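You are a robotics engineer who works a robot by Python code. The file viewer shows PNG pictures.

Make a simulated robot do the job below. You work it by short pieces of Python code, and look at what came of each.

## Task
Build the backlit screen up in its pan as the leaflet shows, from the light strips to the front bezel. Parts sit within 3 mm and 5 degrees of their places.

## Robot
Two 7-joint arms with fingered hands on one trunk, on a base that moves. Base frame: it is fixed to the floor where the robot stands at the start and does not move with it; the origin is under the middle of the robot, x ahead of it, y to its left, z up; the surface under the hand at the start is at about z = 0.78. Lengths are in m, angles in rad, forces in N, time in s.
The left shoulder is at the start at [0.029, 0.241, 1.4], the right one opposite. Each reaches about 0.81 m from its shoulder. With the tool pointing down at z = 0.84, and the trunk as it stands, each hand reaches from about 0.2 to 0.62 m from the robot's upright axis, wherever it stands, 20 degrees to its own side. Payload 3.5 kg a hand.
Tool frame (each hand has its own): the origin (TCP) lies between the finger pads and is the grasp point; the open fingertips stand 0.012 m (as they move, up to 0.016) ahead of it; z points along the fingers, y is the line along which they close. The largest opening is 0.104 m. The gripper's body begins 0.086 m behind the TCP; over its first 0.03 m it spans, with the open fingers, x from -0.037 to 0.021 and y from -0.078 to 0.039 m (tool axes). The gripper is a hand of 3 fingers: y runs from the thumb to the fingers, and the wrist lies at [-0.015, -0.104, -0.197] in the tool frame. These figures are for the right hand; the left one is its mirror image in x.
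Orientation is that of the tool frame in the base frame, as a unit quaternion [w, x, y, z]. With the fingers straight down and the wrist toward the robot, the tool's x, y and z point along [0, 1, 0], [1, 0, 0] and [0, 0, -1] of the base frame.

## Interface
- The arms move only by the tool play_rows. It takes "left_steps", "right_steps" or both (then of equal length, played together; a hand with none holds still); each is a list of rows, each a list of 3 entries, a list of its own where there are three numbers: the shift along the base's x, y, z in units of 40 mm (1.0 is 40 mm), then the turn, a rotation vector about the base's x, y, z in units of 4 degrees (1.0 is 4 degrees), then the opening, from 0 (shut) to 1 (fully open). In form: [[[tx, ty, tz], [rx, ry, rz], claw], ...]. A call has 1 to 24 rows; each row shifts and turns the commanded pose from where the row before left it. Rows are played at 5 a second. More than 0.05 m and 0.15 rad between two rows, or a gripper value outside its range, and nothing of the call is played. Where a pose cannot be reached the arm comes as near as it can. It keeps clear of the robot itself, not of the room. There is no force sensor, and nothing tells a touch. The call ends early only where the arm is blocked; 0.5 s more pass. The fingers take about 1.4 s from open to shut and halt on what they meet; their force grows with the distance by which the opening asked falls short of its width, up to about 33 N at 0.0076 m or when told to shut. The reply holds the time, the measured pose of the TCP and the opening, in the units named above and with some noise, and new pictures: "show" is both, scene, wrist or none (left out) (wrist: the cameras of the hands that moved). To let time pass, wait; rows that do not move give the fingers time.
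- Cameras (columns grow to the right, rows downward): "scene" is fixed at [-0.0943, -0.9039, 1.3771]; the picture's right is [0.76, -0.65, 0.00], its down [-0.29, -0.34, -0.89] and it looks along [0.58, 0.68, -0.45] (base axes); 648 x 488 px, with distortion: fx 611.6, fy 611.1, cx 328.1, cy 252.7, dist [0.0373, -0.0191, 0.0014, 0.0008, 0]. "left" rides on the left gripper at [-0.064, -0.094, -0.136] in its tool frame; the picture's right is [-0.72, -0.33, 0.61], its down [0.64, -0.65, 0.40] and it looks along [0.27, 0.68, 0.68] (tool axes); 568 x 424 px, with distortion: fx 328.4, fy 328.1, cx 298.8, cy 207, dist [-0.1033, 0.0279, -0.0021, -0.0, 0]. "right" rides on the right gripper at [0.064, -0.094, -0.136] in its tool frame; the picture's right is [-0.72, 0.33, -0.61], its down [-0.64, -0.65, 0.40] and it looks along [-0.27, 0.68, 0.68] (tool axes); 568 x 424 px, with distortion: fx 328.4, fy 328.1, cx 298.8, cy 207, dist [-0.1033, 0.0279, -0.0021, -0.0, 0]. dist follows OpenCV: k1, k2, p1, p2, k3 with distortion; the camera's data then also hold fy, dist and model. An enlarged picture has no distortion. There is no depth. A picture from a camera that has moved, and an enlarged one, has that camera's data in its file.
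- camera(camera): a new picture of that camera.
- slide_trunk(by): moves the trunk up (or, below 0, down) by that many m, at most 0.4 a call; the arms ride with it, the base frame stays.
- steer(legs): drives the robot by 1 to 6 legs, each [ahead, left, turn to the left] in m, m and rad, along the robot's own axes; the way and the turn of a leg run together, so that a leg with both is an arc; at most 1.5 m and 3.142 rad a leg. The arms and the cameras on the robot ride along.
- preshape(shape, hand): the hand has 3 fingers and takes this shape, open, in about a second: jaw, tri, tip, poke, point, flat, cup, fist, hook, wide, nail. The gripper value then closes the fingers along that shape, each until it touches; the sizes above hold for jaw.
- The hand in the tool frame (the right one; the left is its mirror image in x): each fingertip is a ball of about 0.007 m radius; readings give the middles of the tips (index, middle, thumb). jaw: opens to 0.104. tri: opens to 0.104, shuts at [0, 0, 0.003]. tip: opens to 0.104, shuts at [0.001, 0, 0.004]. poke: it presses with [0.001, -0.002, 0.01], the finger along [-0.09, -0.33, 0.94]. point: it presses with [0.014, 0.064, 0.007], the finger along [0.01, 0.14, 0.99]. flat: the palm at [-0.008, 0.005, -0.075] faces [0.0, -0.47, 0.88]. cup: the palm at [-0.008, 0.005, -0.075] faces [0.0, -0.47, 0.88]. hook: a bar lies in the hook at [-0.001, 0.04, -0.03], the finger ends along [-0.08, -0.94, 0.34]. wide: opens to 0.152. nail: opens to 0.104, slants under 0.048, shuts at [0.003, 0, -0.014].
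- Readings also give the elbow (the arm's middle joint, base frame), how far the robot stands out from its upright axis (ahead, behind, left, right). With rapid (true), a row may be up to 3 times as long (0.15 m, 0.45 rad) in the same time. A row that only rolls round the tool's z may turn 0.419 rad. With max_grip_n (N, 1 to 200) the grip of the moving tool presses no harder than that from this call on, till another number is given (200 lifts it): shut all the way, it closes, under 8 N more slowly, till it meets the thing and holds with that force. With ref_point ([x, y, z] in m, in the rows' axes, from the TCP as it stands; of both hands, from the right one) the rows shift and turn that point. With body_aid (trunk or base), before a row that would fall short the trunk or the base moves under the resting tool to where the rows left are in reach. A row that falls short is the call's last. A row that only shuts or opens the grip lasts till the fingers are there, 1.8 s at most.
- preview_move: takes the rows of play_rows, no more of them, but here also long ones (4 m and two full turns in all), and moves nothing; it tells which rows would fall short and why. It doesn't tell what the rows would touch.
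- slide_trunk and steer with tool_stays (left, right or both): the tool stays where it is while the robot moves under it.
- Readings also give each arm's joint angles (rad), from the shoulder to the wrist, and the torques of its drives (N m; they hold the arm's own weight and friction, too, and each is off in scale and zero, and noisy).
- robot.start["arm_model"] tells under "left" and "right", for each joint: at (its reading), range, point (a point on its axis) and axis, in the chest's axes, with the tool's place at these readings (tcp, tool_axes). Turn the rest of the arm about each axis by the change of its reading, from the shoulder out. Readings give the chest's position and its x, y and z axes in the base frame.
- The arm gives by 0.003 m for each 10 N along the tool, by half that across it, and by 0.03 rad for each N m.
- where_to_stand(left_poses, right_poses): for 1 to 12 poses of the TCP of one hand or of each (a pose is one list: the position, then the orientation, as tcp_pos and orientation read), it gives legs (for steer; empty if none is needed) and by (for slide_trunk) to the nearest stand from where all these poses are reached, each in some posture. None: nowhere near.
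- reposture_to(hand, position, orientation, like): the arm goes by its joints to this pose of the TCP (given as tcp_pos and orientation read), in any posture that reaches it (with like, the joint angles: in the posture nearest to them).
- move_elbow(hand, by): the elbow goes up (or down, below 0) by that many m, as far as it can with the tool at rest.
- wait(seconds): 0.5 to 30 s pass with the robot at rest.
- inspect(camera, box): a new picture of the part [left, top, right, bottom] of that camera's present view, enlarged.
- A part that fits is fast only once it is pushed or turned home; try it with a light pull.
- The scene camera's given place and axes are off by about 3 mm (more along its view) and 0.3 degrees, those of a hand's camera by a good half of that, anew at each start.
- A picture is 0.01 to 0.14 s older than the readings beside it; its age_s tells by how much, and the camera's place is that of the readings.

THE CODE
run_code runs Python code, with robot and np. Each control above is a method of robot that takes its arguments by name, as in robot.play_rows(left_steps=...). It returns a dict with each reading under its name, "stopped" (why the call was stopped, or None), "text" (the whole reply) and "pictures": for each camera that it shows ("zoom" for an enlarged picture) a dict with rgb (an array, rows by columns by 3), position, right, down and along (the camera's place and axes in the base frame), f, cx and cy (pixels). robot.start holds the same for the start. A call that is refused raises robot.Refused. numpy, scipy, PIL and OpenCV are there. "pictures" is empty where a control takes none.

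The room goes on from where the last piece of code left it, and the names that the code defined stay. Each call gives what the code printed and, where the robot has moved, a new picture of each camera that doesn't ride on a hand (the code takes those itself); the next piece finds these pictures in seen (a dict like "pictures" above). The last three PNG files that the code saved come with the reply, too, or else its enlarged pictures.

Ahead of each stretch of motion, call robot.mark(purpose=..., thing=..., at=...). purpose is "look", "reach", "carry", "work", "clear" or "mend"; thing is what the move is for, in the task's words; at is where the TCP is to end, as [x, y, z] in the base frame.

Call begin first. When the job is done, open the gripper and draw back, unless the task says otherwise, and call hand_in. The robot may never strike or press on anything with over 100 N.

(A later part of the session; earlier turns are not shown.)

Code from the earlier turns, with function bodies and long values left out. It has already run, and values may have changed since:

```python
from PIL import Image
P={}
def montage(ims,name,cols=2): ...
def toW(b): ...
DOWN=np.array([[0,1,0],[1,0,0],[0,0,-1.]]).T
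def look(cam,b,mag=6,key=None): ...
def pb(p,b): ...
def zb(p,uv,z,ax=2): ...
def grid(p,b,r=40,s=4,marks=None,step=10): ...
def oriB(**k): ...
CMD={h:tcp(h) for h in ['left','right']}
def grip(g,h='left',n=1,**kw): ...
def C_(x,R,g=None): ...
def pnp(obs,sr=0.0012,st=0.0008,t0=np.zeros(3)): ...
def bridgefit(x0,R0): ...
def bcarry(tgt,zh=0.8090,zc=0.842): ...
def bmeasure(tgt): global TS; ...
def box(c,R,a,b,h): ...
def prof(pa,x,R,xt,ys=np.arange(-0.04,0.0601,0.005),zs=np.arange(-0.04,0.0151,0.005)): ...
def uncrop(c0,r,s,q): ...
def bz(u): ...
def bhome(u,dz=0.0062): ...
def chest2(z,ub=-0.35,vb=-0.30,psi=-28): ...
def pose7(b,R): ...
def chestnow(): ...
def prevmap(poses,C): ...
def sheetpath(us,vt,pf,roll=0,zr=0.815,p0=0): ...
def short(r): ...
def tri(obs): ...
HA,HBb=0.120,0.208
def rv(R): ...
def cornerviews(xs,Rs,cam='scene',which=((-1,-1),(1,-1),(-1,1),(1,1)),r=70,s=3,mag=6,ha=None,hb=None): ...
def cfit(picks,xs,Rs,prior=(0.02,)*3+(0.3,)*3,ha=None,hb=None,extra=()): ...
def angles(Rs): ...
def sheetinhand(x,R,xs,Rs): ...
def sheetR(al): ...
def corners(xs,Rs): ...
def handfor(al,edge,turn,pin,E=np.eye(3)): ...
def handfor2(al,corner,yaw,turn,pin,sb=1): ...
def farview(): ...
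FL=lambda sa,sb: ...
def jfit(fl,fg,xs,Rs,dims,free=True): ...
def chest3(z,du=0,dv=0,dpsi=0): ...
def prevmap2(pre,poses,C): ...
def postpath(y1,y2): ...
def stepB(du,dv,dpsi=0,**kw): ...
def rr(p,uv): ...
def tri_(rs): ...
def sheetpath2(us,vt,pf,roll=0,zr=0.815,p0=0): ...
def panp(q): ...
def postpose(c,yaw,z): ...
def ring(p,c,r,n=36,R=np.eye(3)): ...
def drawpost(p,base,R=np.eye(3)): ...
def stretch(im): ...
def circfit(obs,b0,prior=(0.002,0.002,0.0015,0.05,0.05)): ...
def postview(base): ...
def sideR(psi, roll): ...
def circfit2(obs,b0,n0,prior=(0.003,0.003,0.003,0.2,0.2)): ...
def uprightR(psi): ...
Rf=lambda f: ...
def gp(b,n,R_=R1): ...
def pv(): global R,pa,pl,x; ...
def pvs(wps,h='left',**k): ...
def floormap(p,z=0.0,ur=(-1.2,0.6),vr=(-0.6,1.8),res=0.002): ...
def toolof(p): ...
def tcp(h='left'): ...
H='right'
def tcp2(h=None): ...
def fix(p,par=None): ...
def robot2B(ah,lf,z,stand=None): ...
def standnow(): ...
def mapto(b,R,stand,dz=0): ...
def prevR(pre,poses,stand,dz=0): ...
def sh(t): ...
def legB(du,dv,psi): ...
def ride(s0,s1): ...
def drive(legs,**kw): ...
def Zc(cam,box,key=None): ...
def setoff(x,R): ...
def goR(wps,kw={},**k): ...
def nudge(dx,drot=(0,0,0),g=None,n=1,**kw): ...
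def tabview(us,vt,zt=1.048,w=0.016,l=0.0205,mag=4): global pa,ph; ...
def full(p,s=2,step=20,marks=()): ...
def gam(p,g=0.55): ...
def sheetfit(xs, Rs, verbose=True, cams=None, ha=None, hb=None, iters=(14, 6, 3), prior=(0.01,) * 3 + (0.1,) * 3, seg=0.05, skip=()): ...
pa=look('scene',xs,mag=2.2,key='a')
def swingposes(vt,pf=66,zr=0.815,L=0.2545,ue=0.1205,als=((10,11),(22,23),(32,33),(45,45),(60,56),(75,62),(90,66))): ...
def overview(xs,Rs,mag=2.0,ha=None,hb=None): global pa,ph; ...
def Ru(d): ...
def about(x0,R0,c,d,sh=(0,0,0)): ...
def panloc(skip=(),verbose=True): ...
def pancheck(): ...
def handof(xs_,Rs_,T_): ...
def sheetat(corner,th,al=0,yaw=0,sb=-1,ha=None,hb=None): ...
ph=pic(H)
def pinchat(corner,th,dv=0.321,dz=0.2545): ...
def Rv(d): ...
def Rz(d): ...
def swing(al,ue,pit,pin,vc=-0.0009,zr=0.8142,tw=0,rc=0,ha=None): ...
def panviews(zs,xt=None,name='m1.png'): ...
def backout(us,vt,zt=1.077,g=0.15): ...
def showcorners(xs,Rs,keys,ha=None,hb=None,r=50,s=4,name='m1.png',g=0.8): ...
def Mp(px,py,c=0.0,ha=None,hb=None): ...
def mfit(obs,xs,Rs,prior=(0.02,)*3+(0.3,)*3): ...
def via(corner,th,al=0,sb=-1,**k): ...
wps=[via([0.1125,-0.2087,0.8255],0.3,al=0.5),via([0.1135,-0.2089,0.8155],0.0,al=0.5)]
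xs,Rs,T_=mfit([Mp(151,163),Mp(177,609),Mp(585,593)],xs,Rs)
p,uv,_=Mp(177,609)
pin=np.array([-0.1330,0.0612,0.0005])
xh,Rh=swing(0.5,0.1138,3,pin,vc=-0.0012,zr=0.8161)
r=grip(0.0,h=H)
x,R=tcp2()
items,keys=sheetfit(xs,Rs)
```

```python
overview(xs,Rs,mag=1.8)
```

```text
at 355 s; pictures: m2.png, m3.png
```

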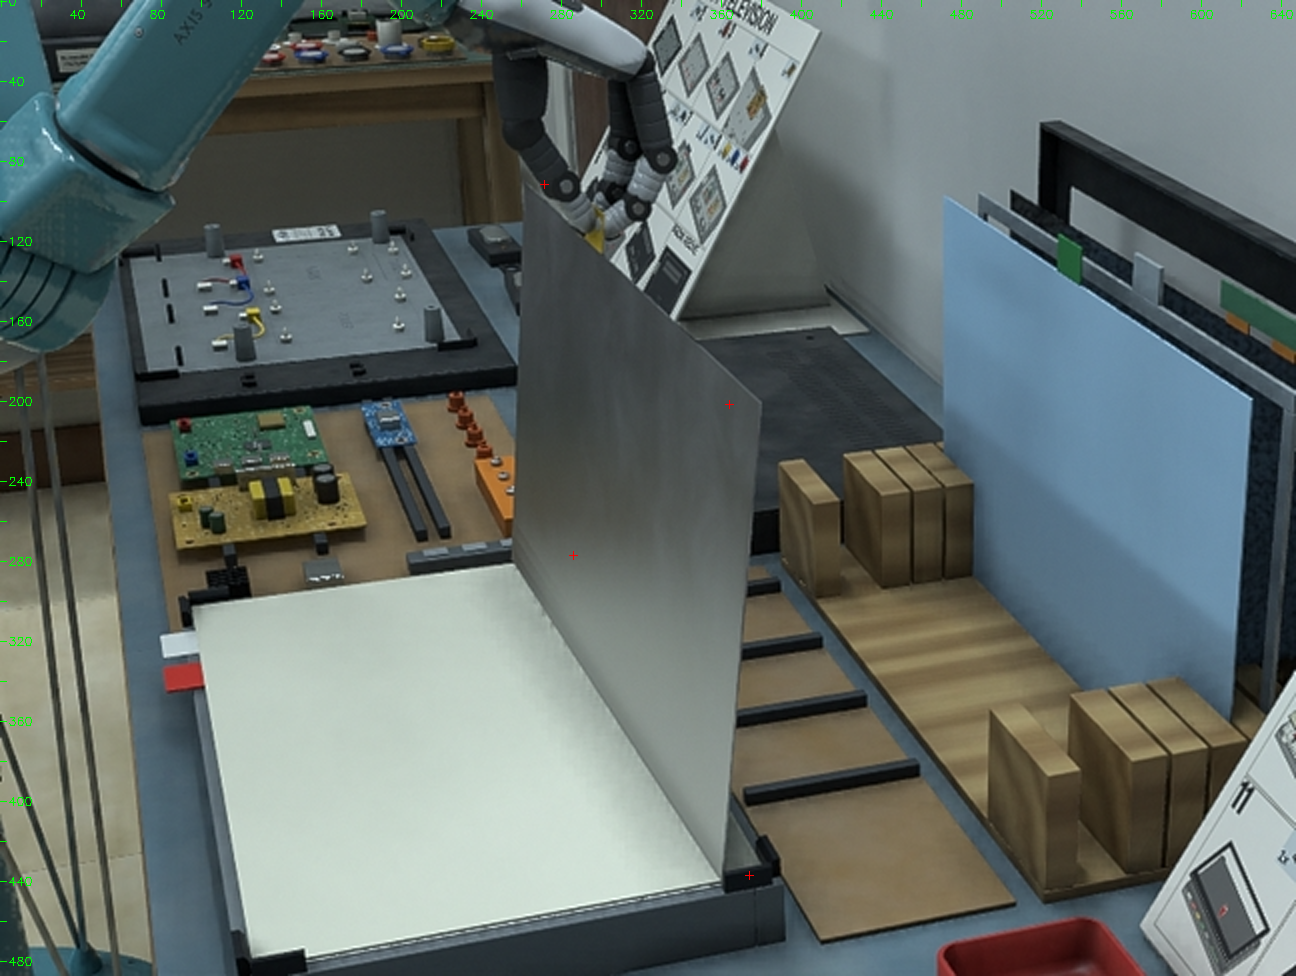

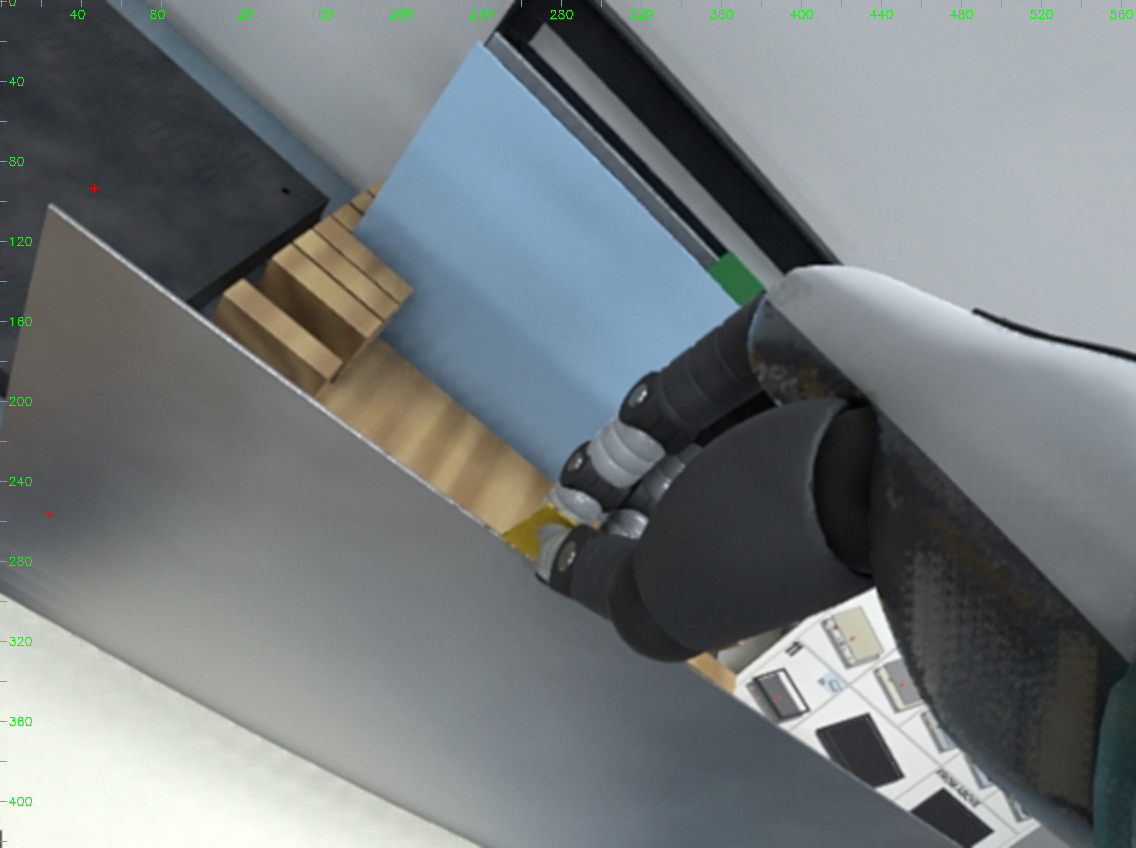

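```python
obs=[(pa,np.array((380.5,201.5)),[-HA,-HBb,0]),(pa,np.array((257,282.)),[HA,HBb,0]),(pa,np.array((361,439.5)),[HA,-HBb,0]),(ph,np.array((24.5,103)),[-HA,HBb,0]),Mp(481,190)]
xs,Rs,T_=mfit(obs,xs,Rs)
items,keys=sheetfit(xs,Rs);showcorners(xs,Rs,keys)
```

```text
fit res mm [0.69 1.92 0.53 0.56 2.14]
sheet [ 0.1012 -0.0015  0.9361] (np.float64(-6.19), array([0.08, 0.01, 3.11])) pinch in sheet mm [-133.6   60.8   -2.9] turn in hand [0.05 9.19 3.33]
(-1, -1) [ 0.1254 -0.2086  1.0551]
(1, -1) [ 0.0996 -0.2097  0.8165]
(-1, 1) [0.1029 0.2068 1.0557]
(1, 1) [0.077  0.2057 0.8171]
at 355 s; pictures: m1.png
```

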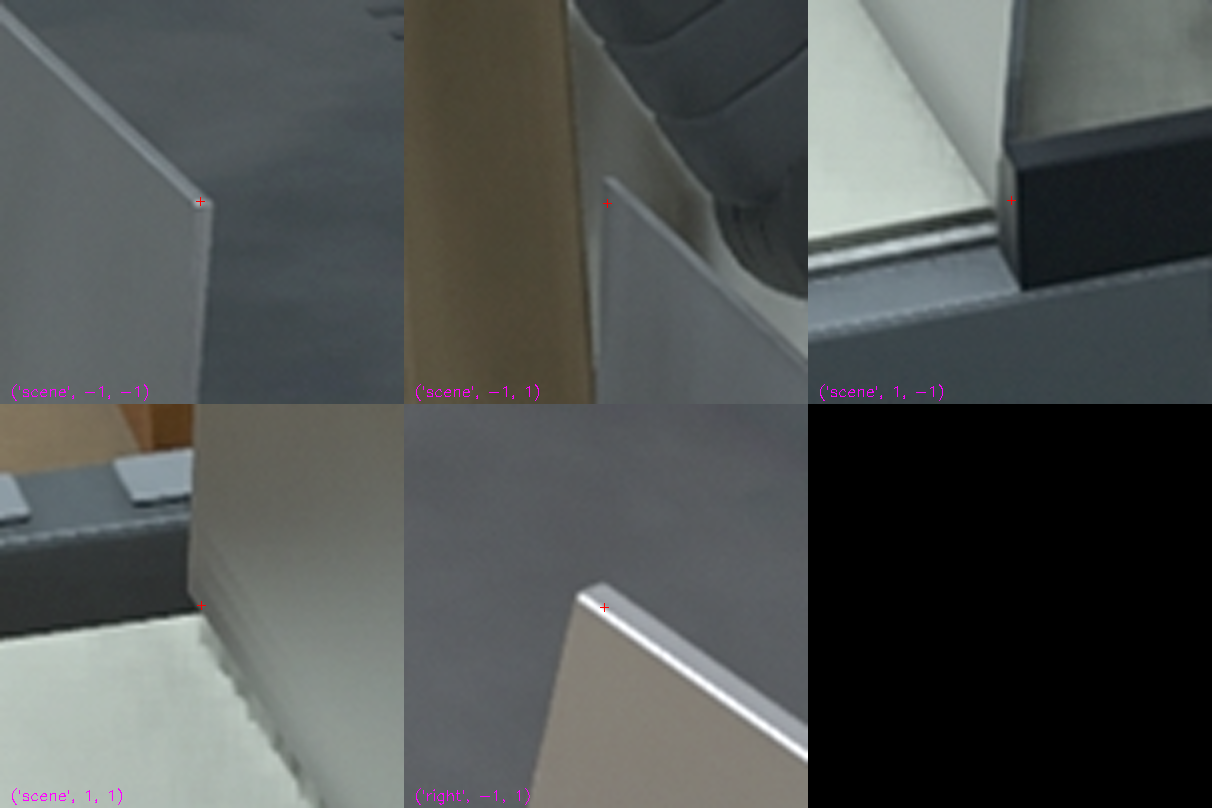

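```python
xs,Rs,T_=mfit([Mp(196,209),Mp(604,179),Mp(189,592),Mp(576,597),Mp(999,208)],xs,Rs)
setoff(x,R);x0,R0=CMD[H]
wps=[(x0+[0,0.0005,0.010],R0),via([0.1135,-0.2087,0.8275],0.2,al=0.5)];print(wps[-1][0],rv(wps[-1][1]@DOWN.T))
r=goR(wps,n=7,rnd=0.002)
x,R=tcp2();print(x,rv(R@DOWN.T),r['right_fingertips'])
xs,Rs=x+R@T_[0],R@T_[1];corners(xs,Rs)
items,keys=sheetfit(xs,Rs);showcorners(xs,Rs,keys)
```

```text
fit res mm [0.17 0.85 0.34 0.56 0.42]
sheet [ 0.1004 -0.0012  0.9367] (np.float64(-6.26), array([ 0.37, -0.  ,  3.15])) pinch in sheet mm [-132.8   61.1   -2.2] turn in hand [0.34 9.25 3.37]
(-1, -1) [ 0.1249 -0.2089  1.0546]
(1, -1) [ 0.0988 -0.2088  0.8161]
(-1, 1) [0.1021 0.2064 1.0573]
(1, 1) [0.0759 0.2065 0.8188]
[0.1101 0.0604 1.0848] [-0.26 -9.37 -3.44]
right rows 7 t 357.1 at [0.1094 0.0597 1.0828] err mm [-0.74 -0.69 -1.99] deg [-0.03 -0.09 -0.03] w 0.0033 q [-0.41  0.7   1.59  1.97  1.09 -1.68 -0.17]
[0.1093 0.0596 1.0834] [-0.28 -9.46 -3.47] [[0.0059, 0.0047, 0.0035], [-0.0108, 0.007, 0.0022], [0.0008, -0.0043, 0.0006]]
(-1, -1) [ 0.1117 -0.2095  1.0669]
(1, -1) [ 0.1125 -0.2093  0.8269]
(-1, 1) [0.1123 0.2065 1.0673]
(1, 1) [0.1132 0.2067 0.8273]
at 357 s; pictures: scene, m1.png
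```

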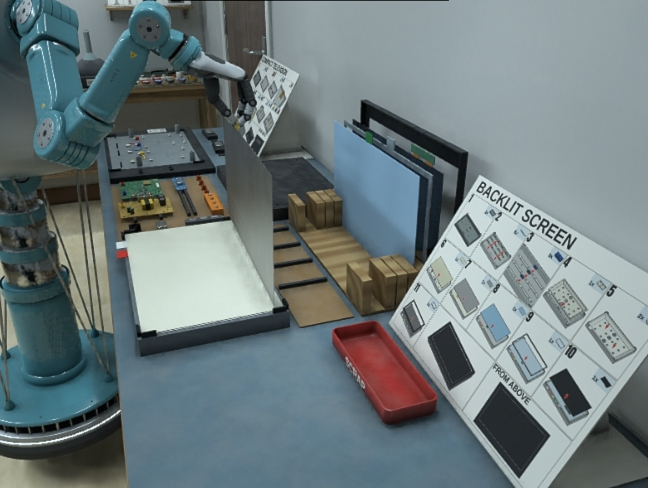

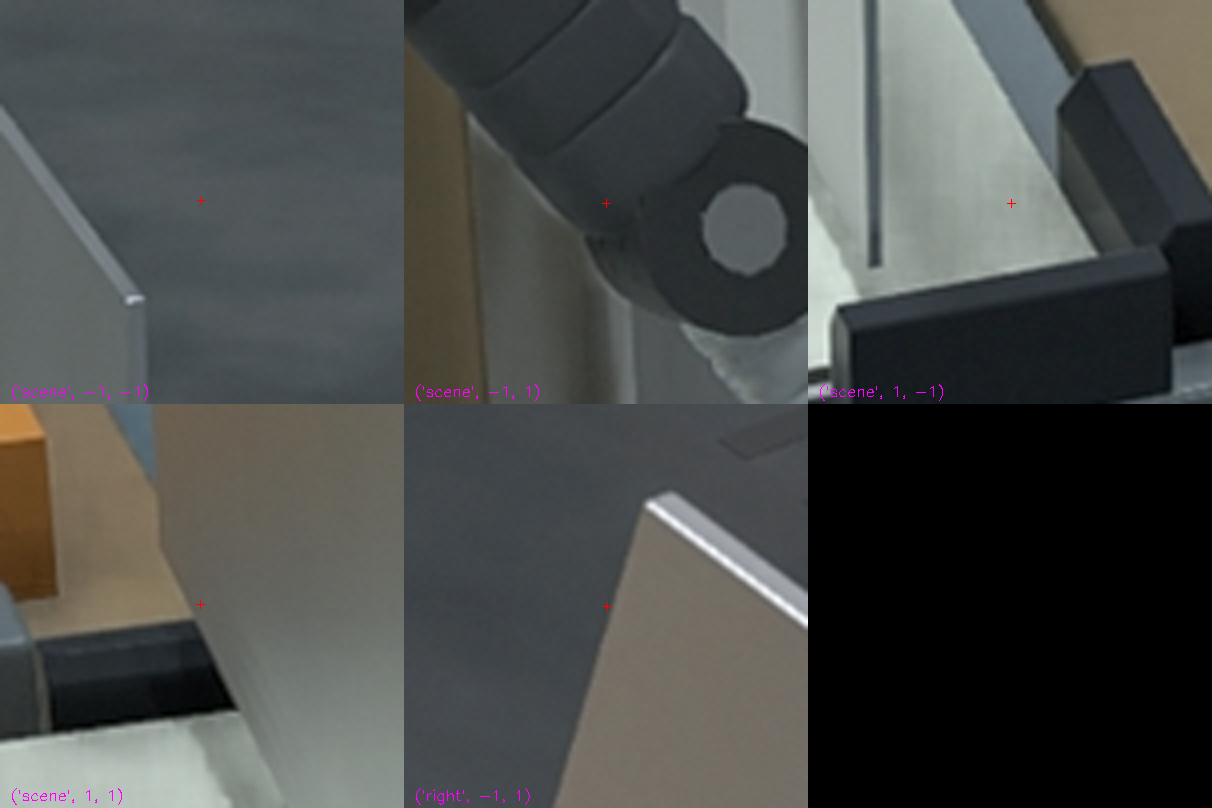

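```python
xs,Rs,T_=mfit([Mp(126,304),Mp(869,268),Mp(160,547),Mp(644,504)],xs,Rs)
setoff(x,R)
wps=[via([0.1125,-0.2088,0.8255],0.3,al=0.5),via([0.1135,-0.2089,0.8160],0.0,al=0.5)];print([(w[0],rv(w[1]@DOWN.T)) for w in wps],CMD[H][0])
```

```text
fit res mm [0.29 0.48 0.08 0.15]
sheet [0.1086 0.0023 0.9455] (np.float64(-0.74), array([ 1.51,  0.01, -1.02])) pinch in sheet mm [-132.9   60.9   -1.5] turn in hand [ 1.69 10.25  2.33]
(-1, -1) [ 0.1065 -0.2088  1.0599]
(1, -1) [ 0.1034 -0.2025  0.82  ]
(-1, 1) [0.1139 0.207  1.0709]
(1, 1) [0.1108 0.2133 0.831 ]
[(array([0.1089, 0.0596, 1.0846]), array([ -1.35, -10.66,  -2.34])), (array([0.1099, 0.0609, 1.0737]), array([ -1.65, -10.67,  -2.31]))] [0.1101 0.0604 1.0848]
at 357 s; pictures: none, as the robot has not moved
```

```python
robot.mark(purpose='carry',thing='grey sheet (yellow tab)',at=[float(t) for t in toW([-0.136,0.061,0.819])])
r=goR(wps,n=7,rnd=0.002)
x,R=tcp2();print(x,rv(R@DOWN.T),r['right_fingertips'])
xs,Rs=x+R@T_[0],R@T_[1];corners(xs,Rs)
items,keys=sheetfit(xs,Rs);showcorners(xs,Rs,keys)
```

```text
right rows 7 t 358.7 at [0.109  0.0587 1.0735] err mm [-0.93 -2.18 -0.26] deg [ 0.25 -0.31  0.3 ] w 0.0035 q [-0.4   0.66  1.58  1.99  1.09 -1.64 -0.22]
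[0.1087 0.0588 1.0733] [ -1.37 -10.97  -2.05] [[0.0059, 0.0047, 0.0035], [-0.0106, 0.0068, 0.0011], [0.0008, -0.0043, 0.0006]]
(-1, -1) [ 0.1126 -0.2101  1.0557]
(1, -1) [ 0.1156 -0.2089  0.8157]
(-1, 1) [0.1102 0.2059 1.0577]
(1, 1) [0.1132 0.2071 0.8177]
at 359 s; pictures: scene, m1.png
```

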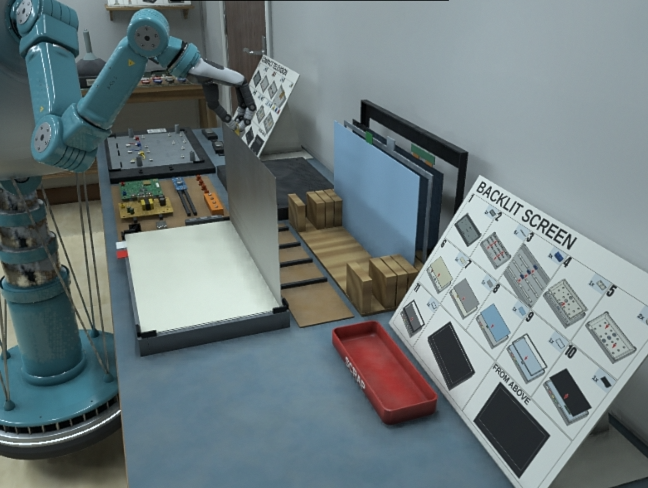

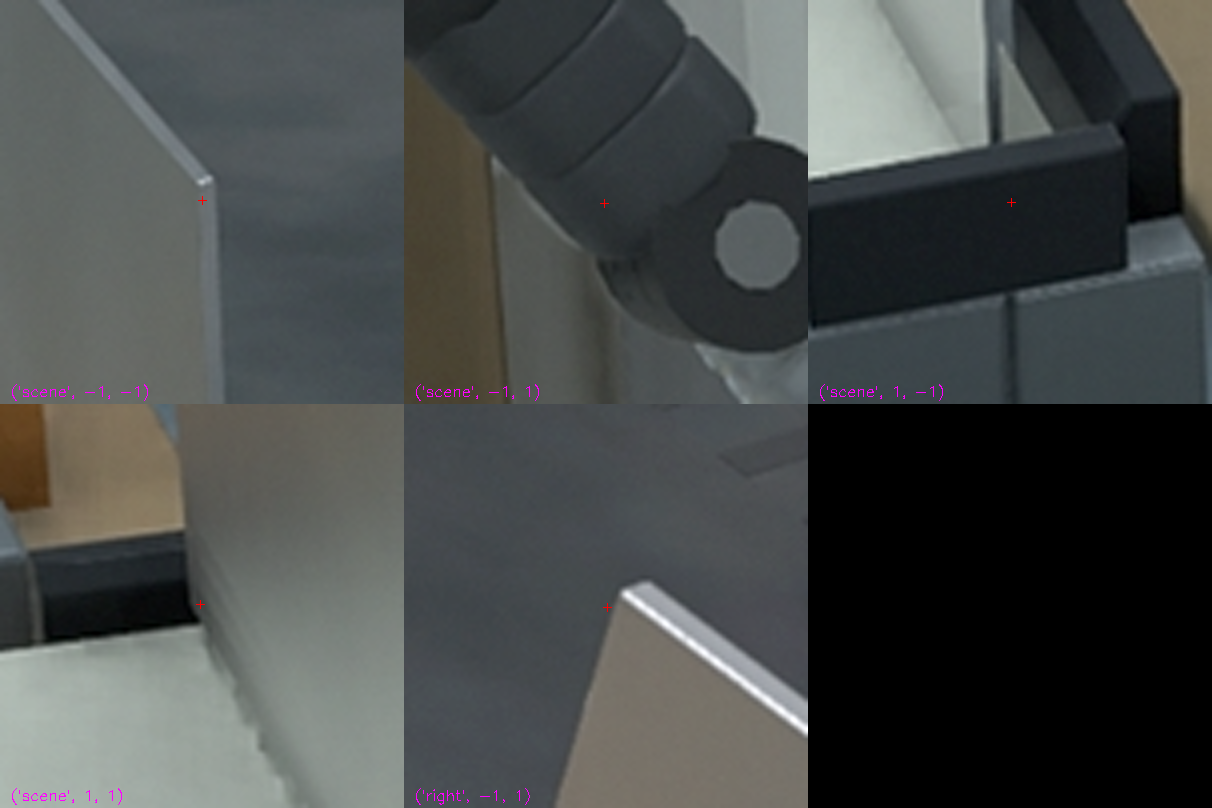

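```python
xs,Rs,T_=mfit([Mp(199,186),Mp(190,603),Mp(620,593)],xs,Rs)
setoff(x,R);pin=(x+R@[0,0,0.0035]-xs)@Rs;print(pin)
pin=np.array([pin[0],pin[1],-0.001])
S=((5,0.1145,14.5,-2,0.8160),(14,0.1158,22,-2,0.8160),(24,0.1172,30.5,-1.5,0.8161),(35,0.1186,39.5,-1,0.8161),(45,0.1196,47,-1,0.8161),(55,0.1202,54,-0.5,0.8161))
wps=[C_(*swing(al,ue,pit,pin,tw=tw,zr=zr,vc=-0.0009)) for al,ue,pit,tw,zr in S]
print(pvs(wps,h=H,v=0.02,rnd=0.02))
r=goR(wps,v=0.02,rnd=0.02,ease=3)
x,R=tcp2();print(x,r['right_fingertips'])
Rs=sheetR(55);xs=np.array([0.120,-0.001,0.8161])-Rs@[HA,0,0]
items,keys=sheetfit(xs,Rs);showcorners(xs,Rs,keys)
```

```text
fit res mm [0. 0. 0.]
sheet [ 0.1122 -0.0017  0.9375] (np.float64(0.35), array([ 0.2 , -0.  ,  0.24])) pinch in sheet mm [-132.2   60.8   -1.8] turn in hand [ 1.6  10.63  2.26]
(-1, -1) [ 0.1124 -0.2101  1.0568]
(1, -1) [ 0.1138 -0.2092  0.8168]
(-1, 1) [0.1107 0.2059 1.0582]
(1, 1) [0.1121 0.2068 0.8182]
[-0.1322  0.0608 -0.0018]
(14, 'every row is in reach')
right rows 15 t 362.3 at [-0.0904  0.0613  0.9621] err mm [-1.83 -0.74 -0.25] deg [-0.22 -0.15  0.1 ] w 0.0039 q [-0.14 -0.03  2.2   1.72  1.83 -1.66 -1.31]
[-0.0907  0.0612  0.963 ] [[0.0059, 0.0047, 0.0035], [-0.0094, 0.0055, 0.0011], [0.002, -0.0041, 0.0006]]
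at 362 s; pictures: scene, m1.png
```

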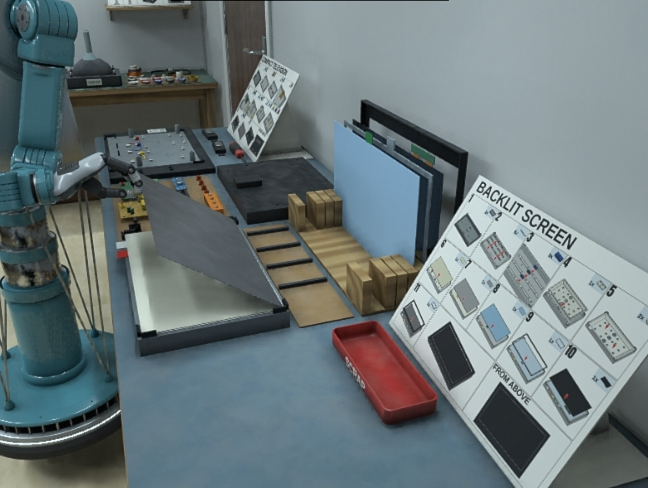

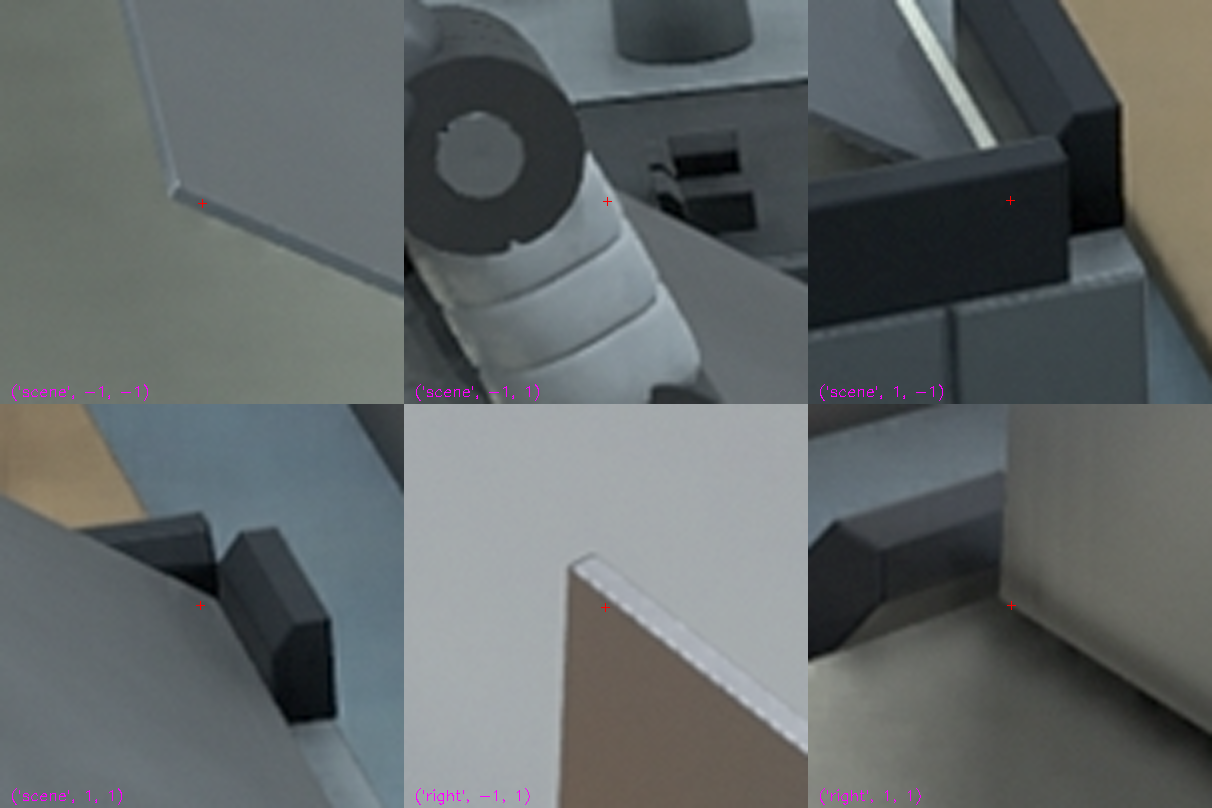

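```python
xs,Rs,T_=mfit([Mp(171,196),Mp(217,601,0.0012),Mp(570,566),Mp(1001,596)],xs,Rs)
b=look('scene',x,key='d');d=look(H,x,mag=5,key='e')
montage([grid(b,x,75,4,marks=[]),grid(d,x,150,2,marks=[],step=20)],'m1.png')
print(rv(R@DOWN.T))
```

```text
fit res mm [0.02 0.42 0.05 0.44]
sheet [0.0214 0.0008 0.8844] (np.float64(54.72), array([ 0.08, -0.  , -0.5 ])) pinch in sheet mm [-133.8   59.5   -1. ] turn in hand [ 0.08 -0.87 -0.12]
(-1, -1) [-0.0784 -0.2064  0.9534]
(1, -1) [ 0.1175 -0.208   0.8148]
(-1, 1) [-0.0747  0.2095  0.954 ]
(1, 1) [0.1212 0.208  0.8154]
[ -0.29 -53.85  -0.43]
at 362 s; pictures: m1.png
```

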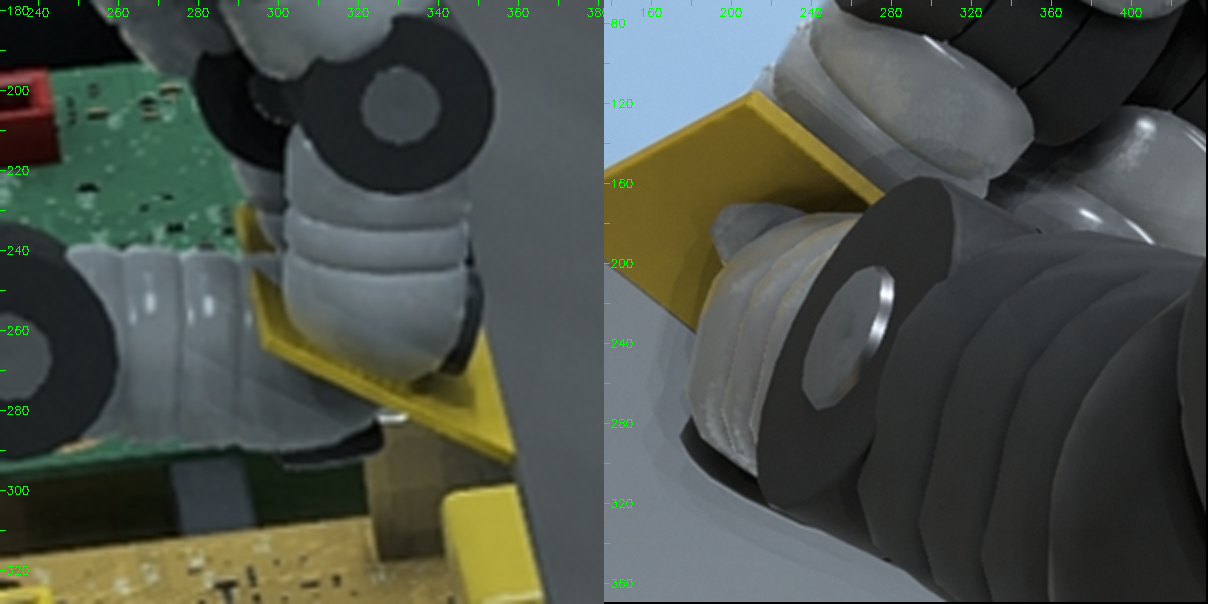

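```python
setoff(x,R);pin=np.array([-0.1338,0.0595,-0.0008])
S=((63,0.1202,58.5,1.5),(72,0.1204,62.5,1.5),(80,0.1205,65.5,1.2),(87,0.1205,67.5,1))
wps=[C_(*swing(al,ue,pit,pin,tw=0,rc=rc,zr=0.8155,vc=0.0)) for al,ue,pit,rc in S]
print(pvs(wps+[C_(*swing(90,0.1205,68,pin,zr=0.8155,vc=0))],h=H,v=0.018,rnd=0.02))
r=goR(wps,v=0.018,rnd=0.02,ease=2.5)
x,R=tcp2();print(x,r['right_fingertips'])
def nearleft(z=0.824,mag=5,name='m2.png'):
    global pn
    c=panp([-0.121,0.203,z]);pn=look(H,c,mag=mag,key='n')
    mk=[panp([-0.1268,0.2093,0.8235]),panp([-0.1268,0.1855,0.8235]),panp([-0.1214,0.2148,0.8235]),panp([-0.1214,0.2115,0.8235])]
    Image.fromarray(full(gam(pn,0.55),marks=[pb(pn,m) for m in mk])).save(name)
panviews(0.818,x);nearleft()
```

```text
(11, 'every row is in reach')
right rows 11 t 365.1 at [-0.135   0.0597  0.8301] err mm [-0.96 -0.53  1.44] deg [ 0.01 -0.77  0.02] w 0.0031 q [-0.34  0.13  2.05  0.65  2.06 -1.92 -2.08]
[-0.135   0.059   0.8294] [[0.0054, 0.0051, 0.0022], [-0.01, 0.0057, 0.0019], [0.0024, -0.0054, 0.0011]]
at 365 s; pictures: scene, m1.png, m2.png
```

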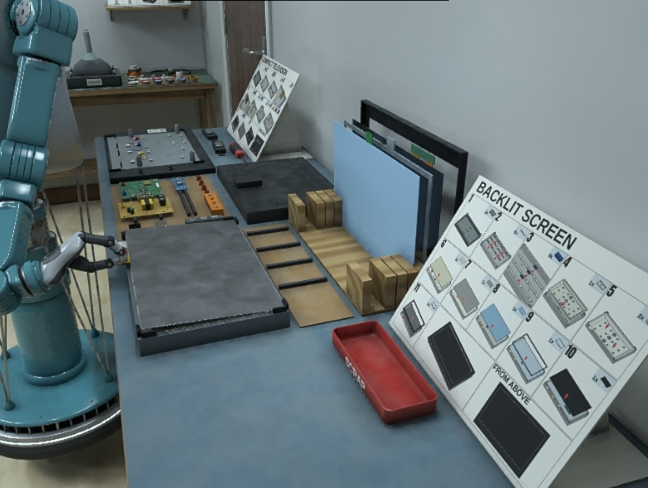

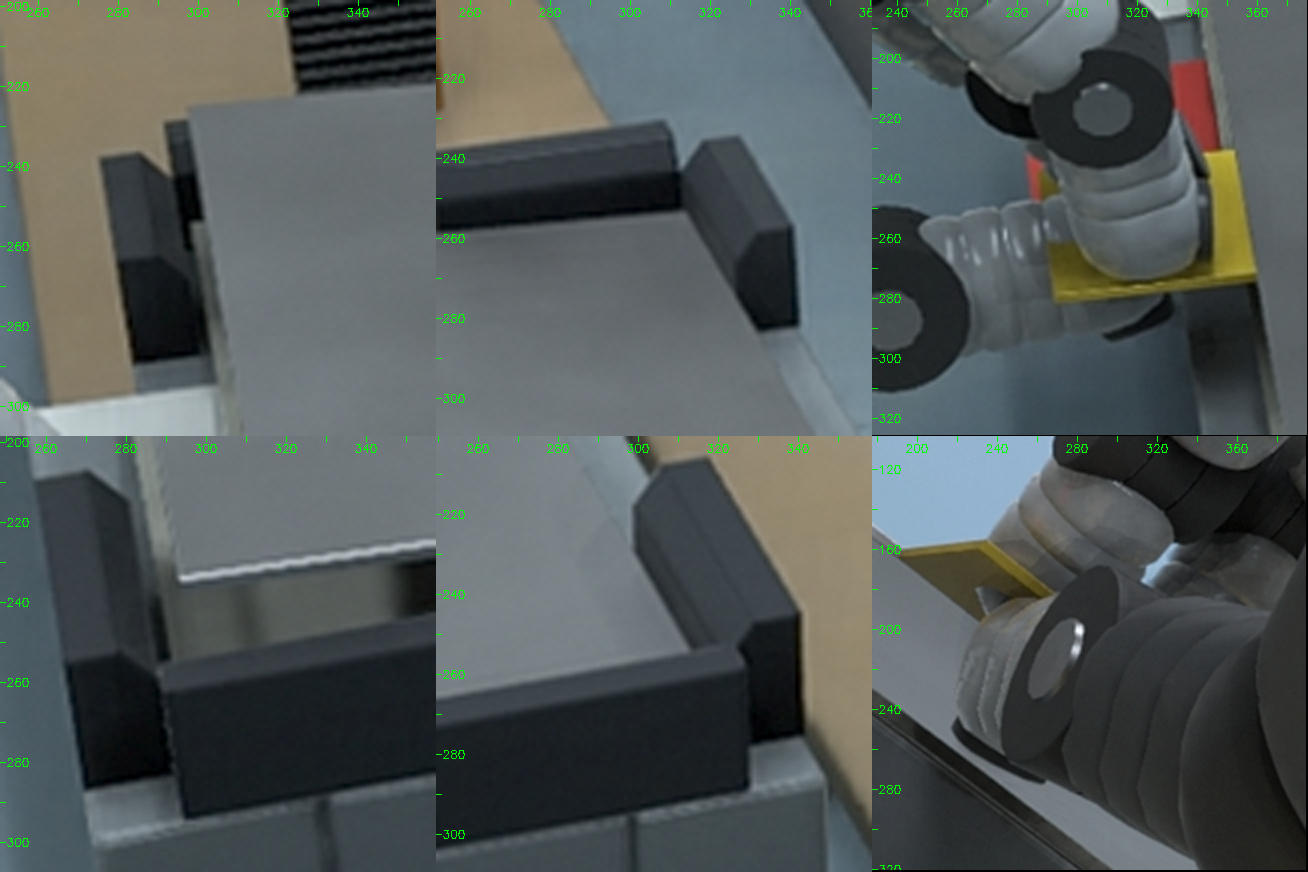

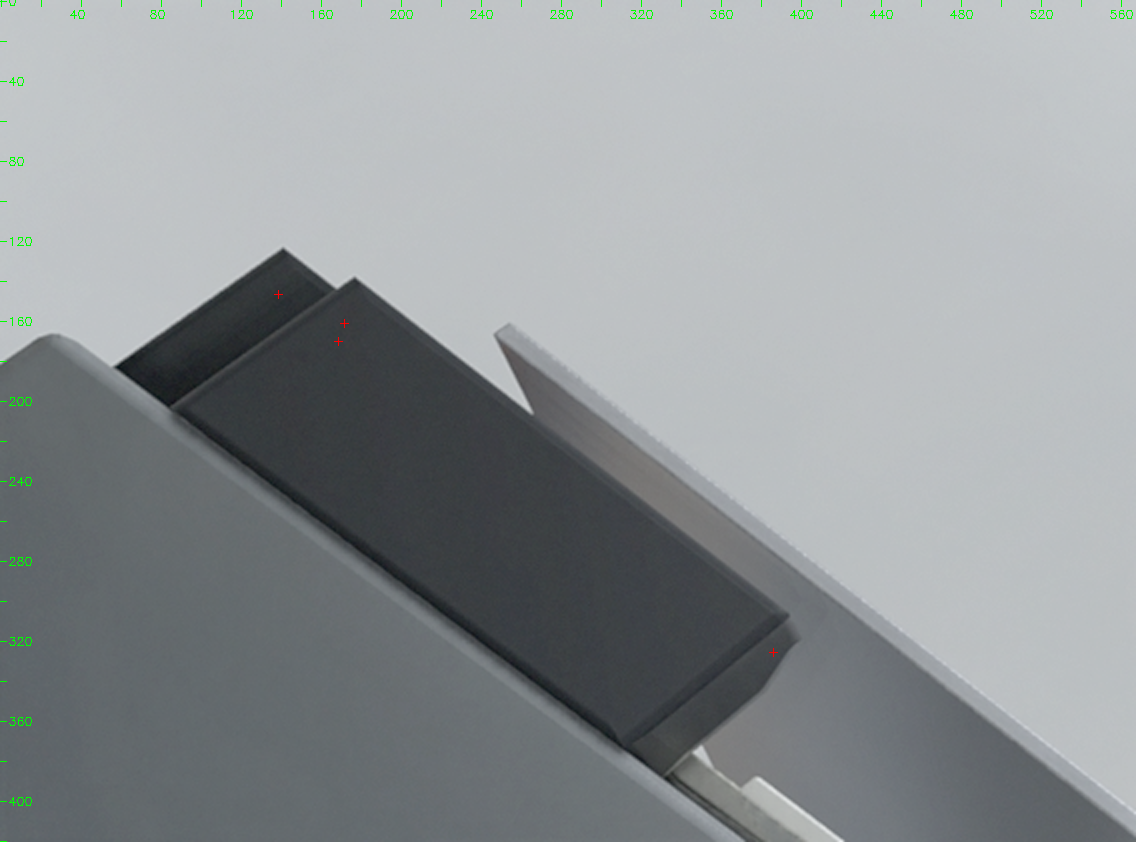

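```python
GM=[panp([-0.127,0.2092,0.8235]),panp([-0.127,0.1855,0.8235]),panp([-0.1214,0.2149,0.8235])]
def rel(pn,gpix,cpix,u=-0.1192):
    d=np.array([zb(pn,np.array(uv,float),m[0],ax=0)-m for uv,m in zip(gpix,GM)]);c=zb(pn,np.array(cpix,float),u,ax=0)-d.mean(0)
    print('guide res',(d*1000).round(1).tolist(),'corner',c);return c
c=rel(pn,[(177.5,138.5),(394.5,307.5),(141.5,124)],(247,166.5))
print('scene',zb(P[('g',-1,1)],(297.5,224.7),c[2]+0.0012),zb(P[('g',-1,-1)],(293.5,233.5),c[2]+0.0012),zb(P[('g',1,1)],(313,253.3),0.8173))
```

```text
guide res [[0.0, 1.3, 2.1], [0.0, 0.8, 2.0], [0.0, 1.4, 2.0]] corner [-0.1192  0.2061  0.8271]
scene [-0.1188  0.2052  0.8283] [-0.1188 -0.2098  0.8283] [0.1213 0.2046 0.8173]
at 365 s; pictures: none, as the robot has not moved
```

```python
x0,R0=CMD[H]
r=goR([(x0+[-0.0001,0.0014,-0.003],R0),(x0+[-0.0002,0.0014,-0.0118],Rv(-0.5)@R0)],n=4,rnd=0.002)
x,R=tcp2();print(x,r['right_fingertips'],r['right_joint torques']);panviews(0.818,x);nearleft(0.82)
```

```text
right rows 4 t 366.1 at [-0.1342  0.061   0.8197] err mm [ 0.13 -0.67  2.82] deg [-0.16 -0.87 -0.23] w 0.0032 q [-0.36  0.19  2.04  0.49  2.04 -1.96 -2.18]
[-0.1348  0.0604  0.8196] [[0.0054, 0.0051, 0.0022], [-0.01, 0.0057, 0.0019], [0.0023, -0.0061, 0.0018]] [-6.83, 4.61, 0.08, 2.69, -0.09, -0.67, 0.11]
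at 366 s; pictures: scene, m1.png, m2.png
```

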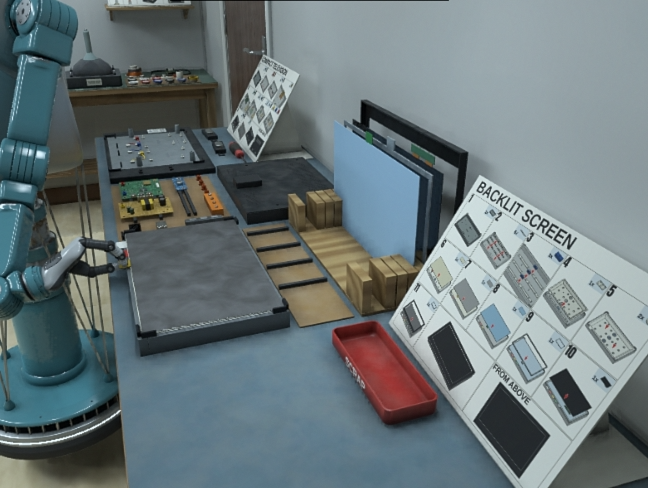

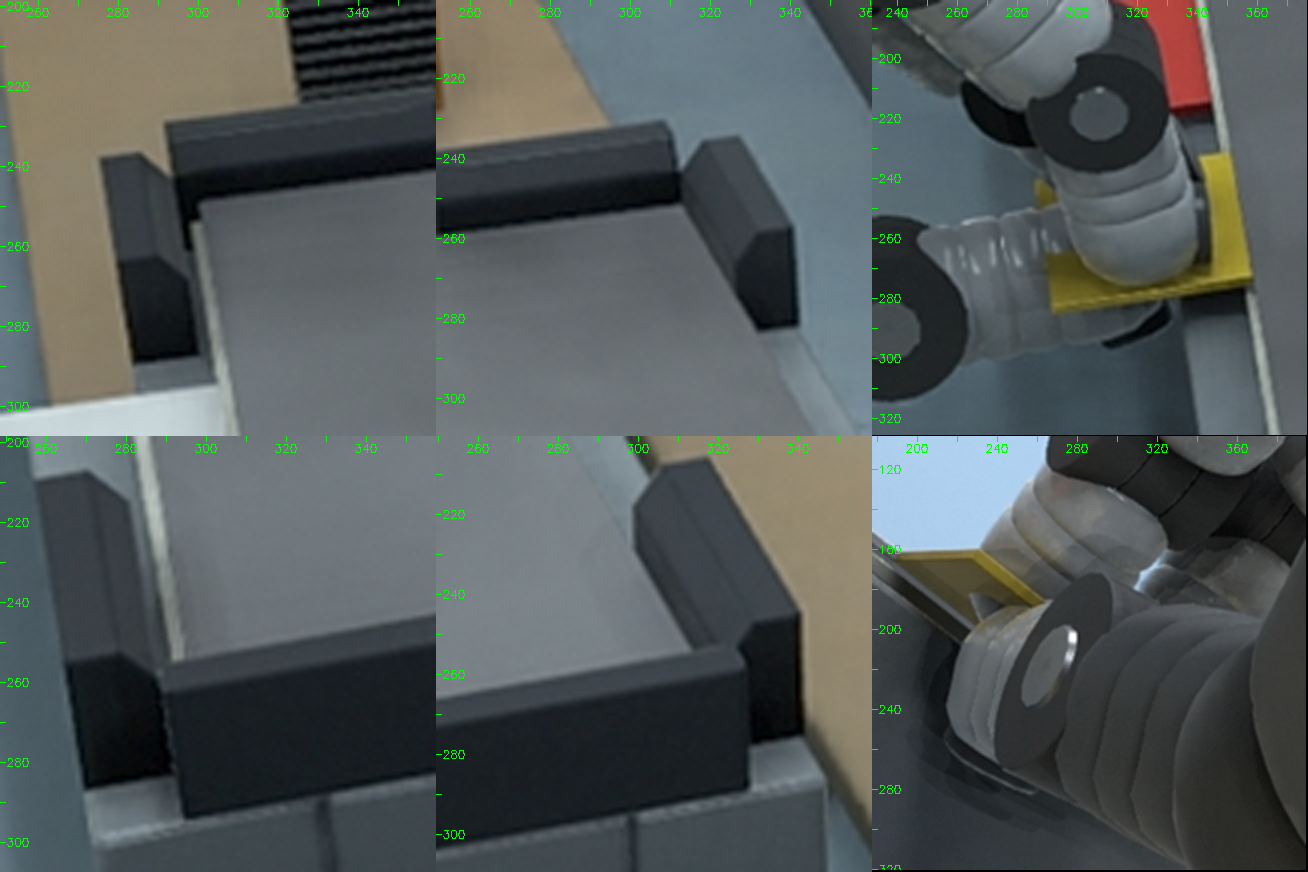

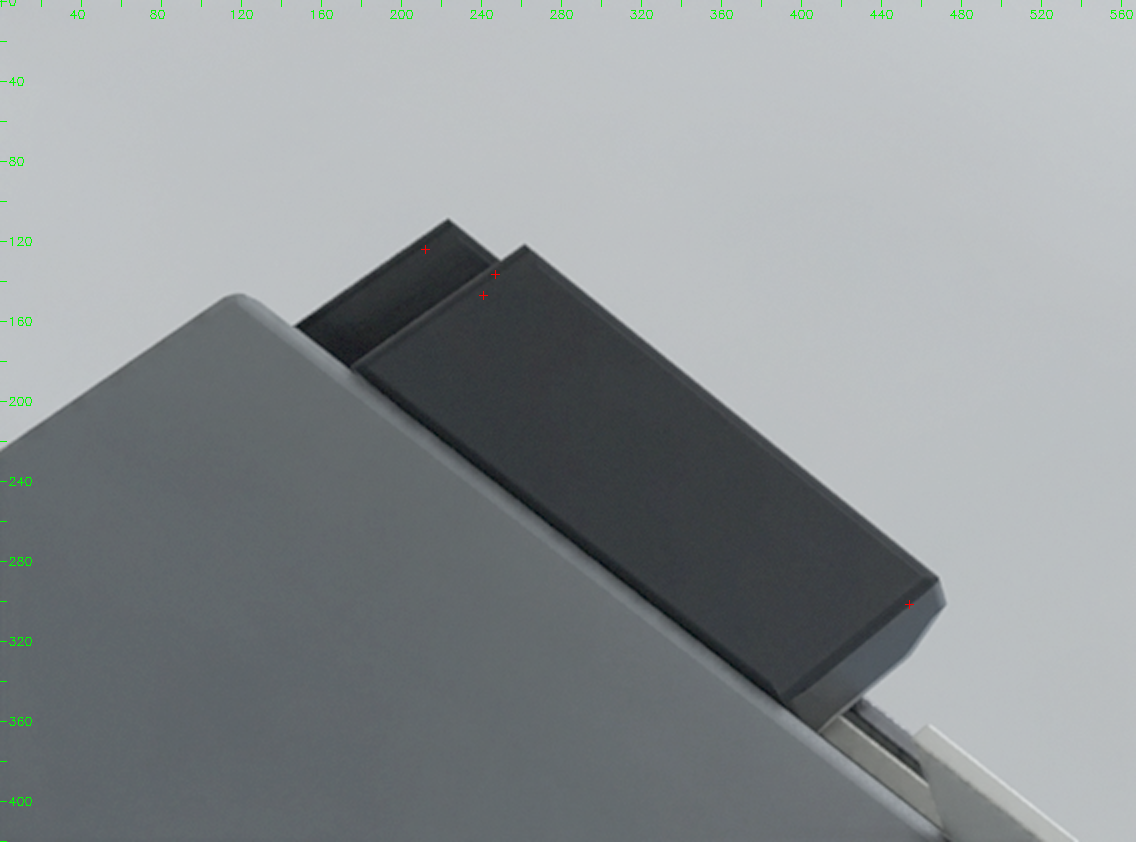

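```python
x0,R0=CMD[H]
robot.mark(purpose='clear',thing='grey sheet (yellow tab)',at=[float(t) for t in toW(x0+[-0.026,0,0])])
r=grip(0.11,h=H)
x,R=tcp2();panviews(0.818,x)
def sheetpath3(us,vt,pf=67,zr=0.818,zl=1.135):
    L=0.2535;ps=[([0.17,vt,1.09],oriB(pitch=8)),([us,vt,1.076],oriB()),([us,vt,1.043],oriB()),([us,vt,zl],oriB()),([0.21,vt,zl],oriB(pitch=5)),([0.11,vt,1.075],oriB(pitch=6))]
    for al,p_ in((14,20),(35,39),(55,54),(72,62),(82,pf-1),(90,pf)):
        a=np.radians(al);ps.append(([0.1205-L*np.sin(a)-0.0035*np.sin(np.radians(p_)),vt,zr+L*np.cos(a)+0.002],oriB(pitch=p_)))
    ps.append((np.array(ps[-1][0])+[-0.026,0,0],ps[-1][1]));return ps
bo=backout(0.37,0.012);pre=[(w[0],w[1]) for w in bo[:3]]
print(prevR(pre,[],standnow()))
for ua,psi_ in((-0.3626,27.6),(-0.352,27.6),(-0.352,23),(-0.345,25)):
    for va in(0.43,0.44,0.45,0.46,0.48):
        print(ua,psi_,va,'blue',sh(prevR(pre,sheetpath3(0.370,0.012),(ua,va,psi_))),'frame',sh(prevR(pre,sheetpath3(0.394,-0.040,zl=1.13),(ua,va,psi_))))
```

```text
right rows 1 t 367.4 at [-0.1348  0.0618  0.8176] err mm [-0.53  0.12  0.73] deg [-0.02 -0.29 -0.06] w 0.0123 q [-0.36  0.18  2.04  0.5   2.04 -1.95 -2.17]
every row is in reach
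-0.3626 27.6 0.43 blue 11:selfm frame ok
-0.3626 27.6 0.44 blue 11:selfm frame 7:the a
-0.3626 27.6 0.45 blue 12:selfm frame 5:j1 at
-0.3626 27.6 0.46 blue ok frame 5:j1 at
-0.3626 27.6 0.48 blue ok frame 5:j1 at
-0.352 27.6 0.43 blue 11:selfm frame ok
-0.352 27.6 0.44 blue 11:selfm frame ok
-0.352 27.6 0.45 blue 12:selfm frame ok
-0.352 27.6 0.46 blue ok frame 7:the a
-0.352 27.6 0.48 blue ok frame 5:j1 at
-0.352 23 0.43 blue 11:selfm frame ok
-0.352 23 0.44 blue 11:selfm frame ok
-0.352 23 0.45 blue 12:selfm frame 7:j1, 5
-0.352 23 0.46 blue 12:selfm frame 5:j1 at
-0.352 23 0.48 blue ok frame 5:j1 at
-0.345 25 0.43 blue 11:selfm frame ok
-0.345 25 0.44 blue 11:selfm frame ok
-0.345 25 0.45 blue 12:selfm frame ok
-0.345 25 0.46 blue 12:selfm frame 7:j1 at
-0.345 25 0.48 blue ok frame 5:j1 at
at 367 s; pictures: scene, m1.png
```

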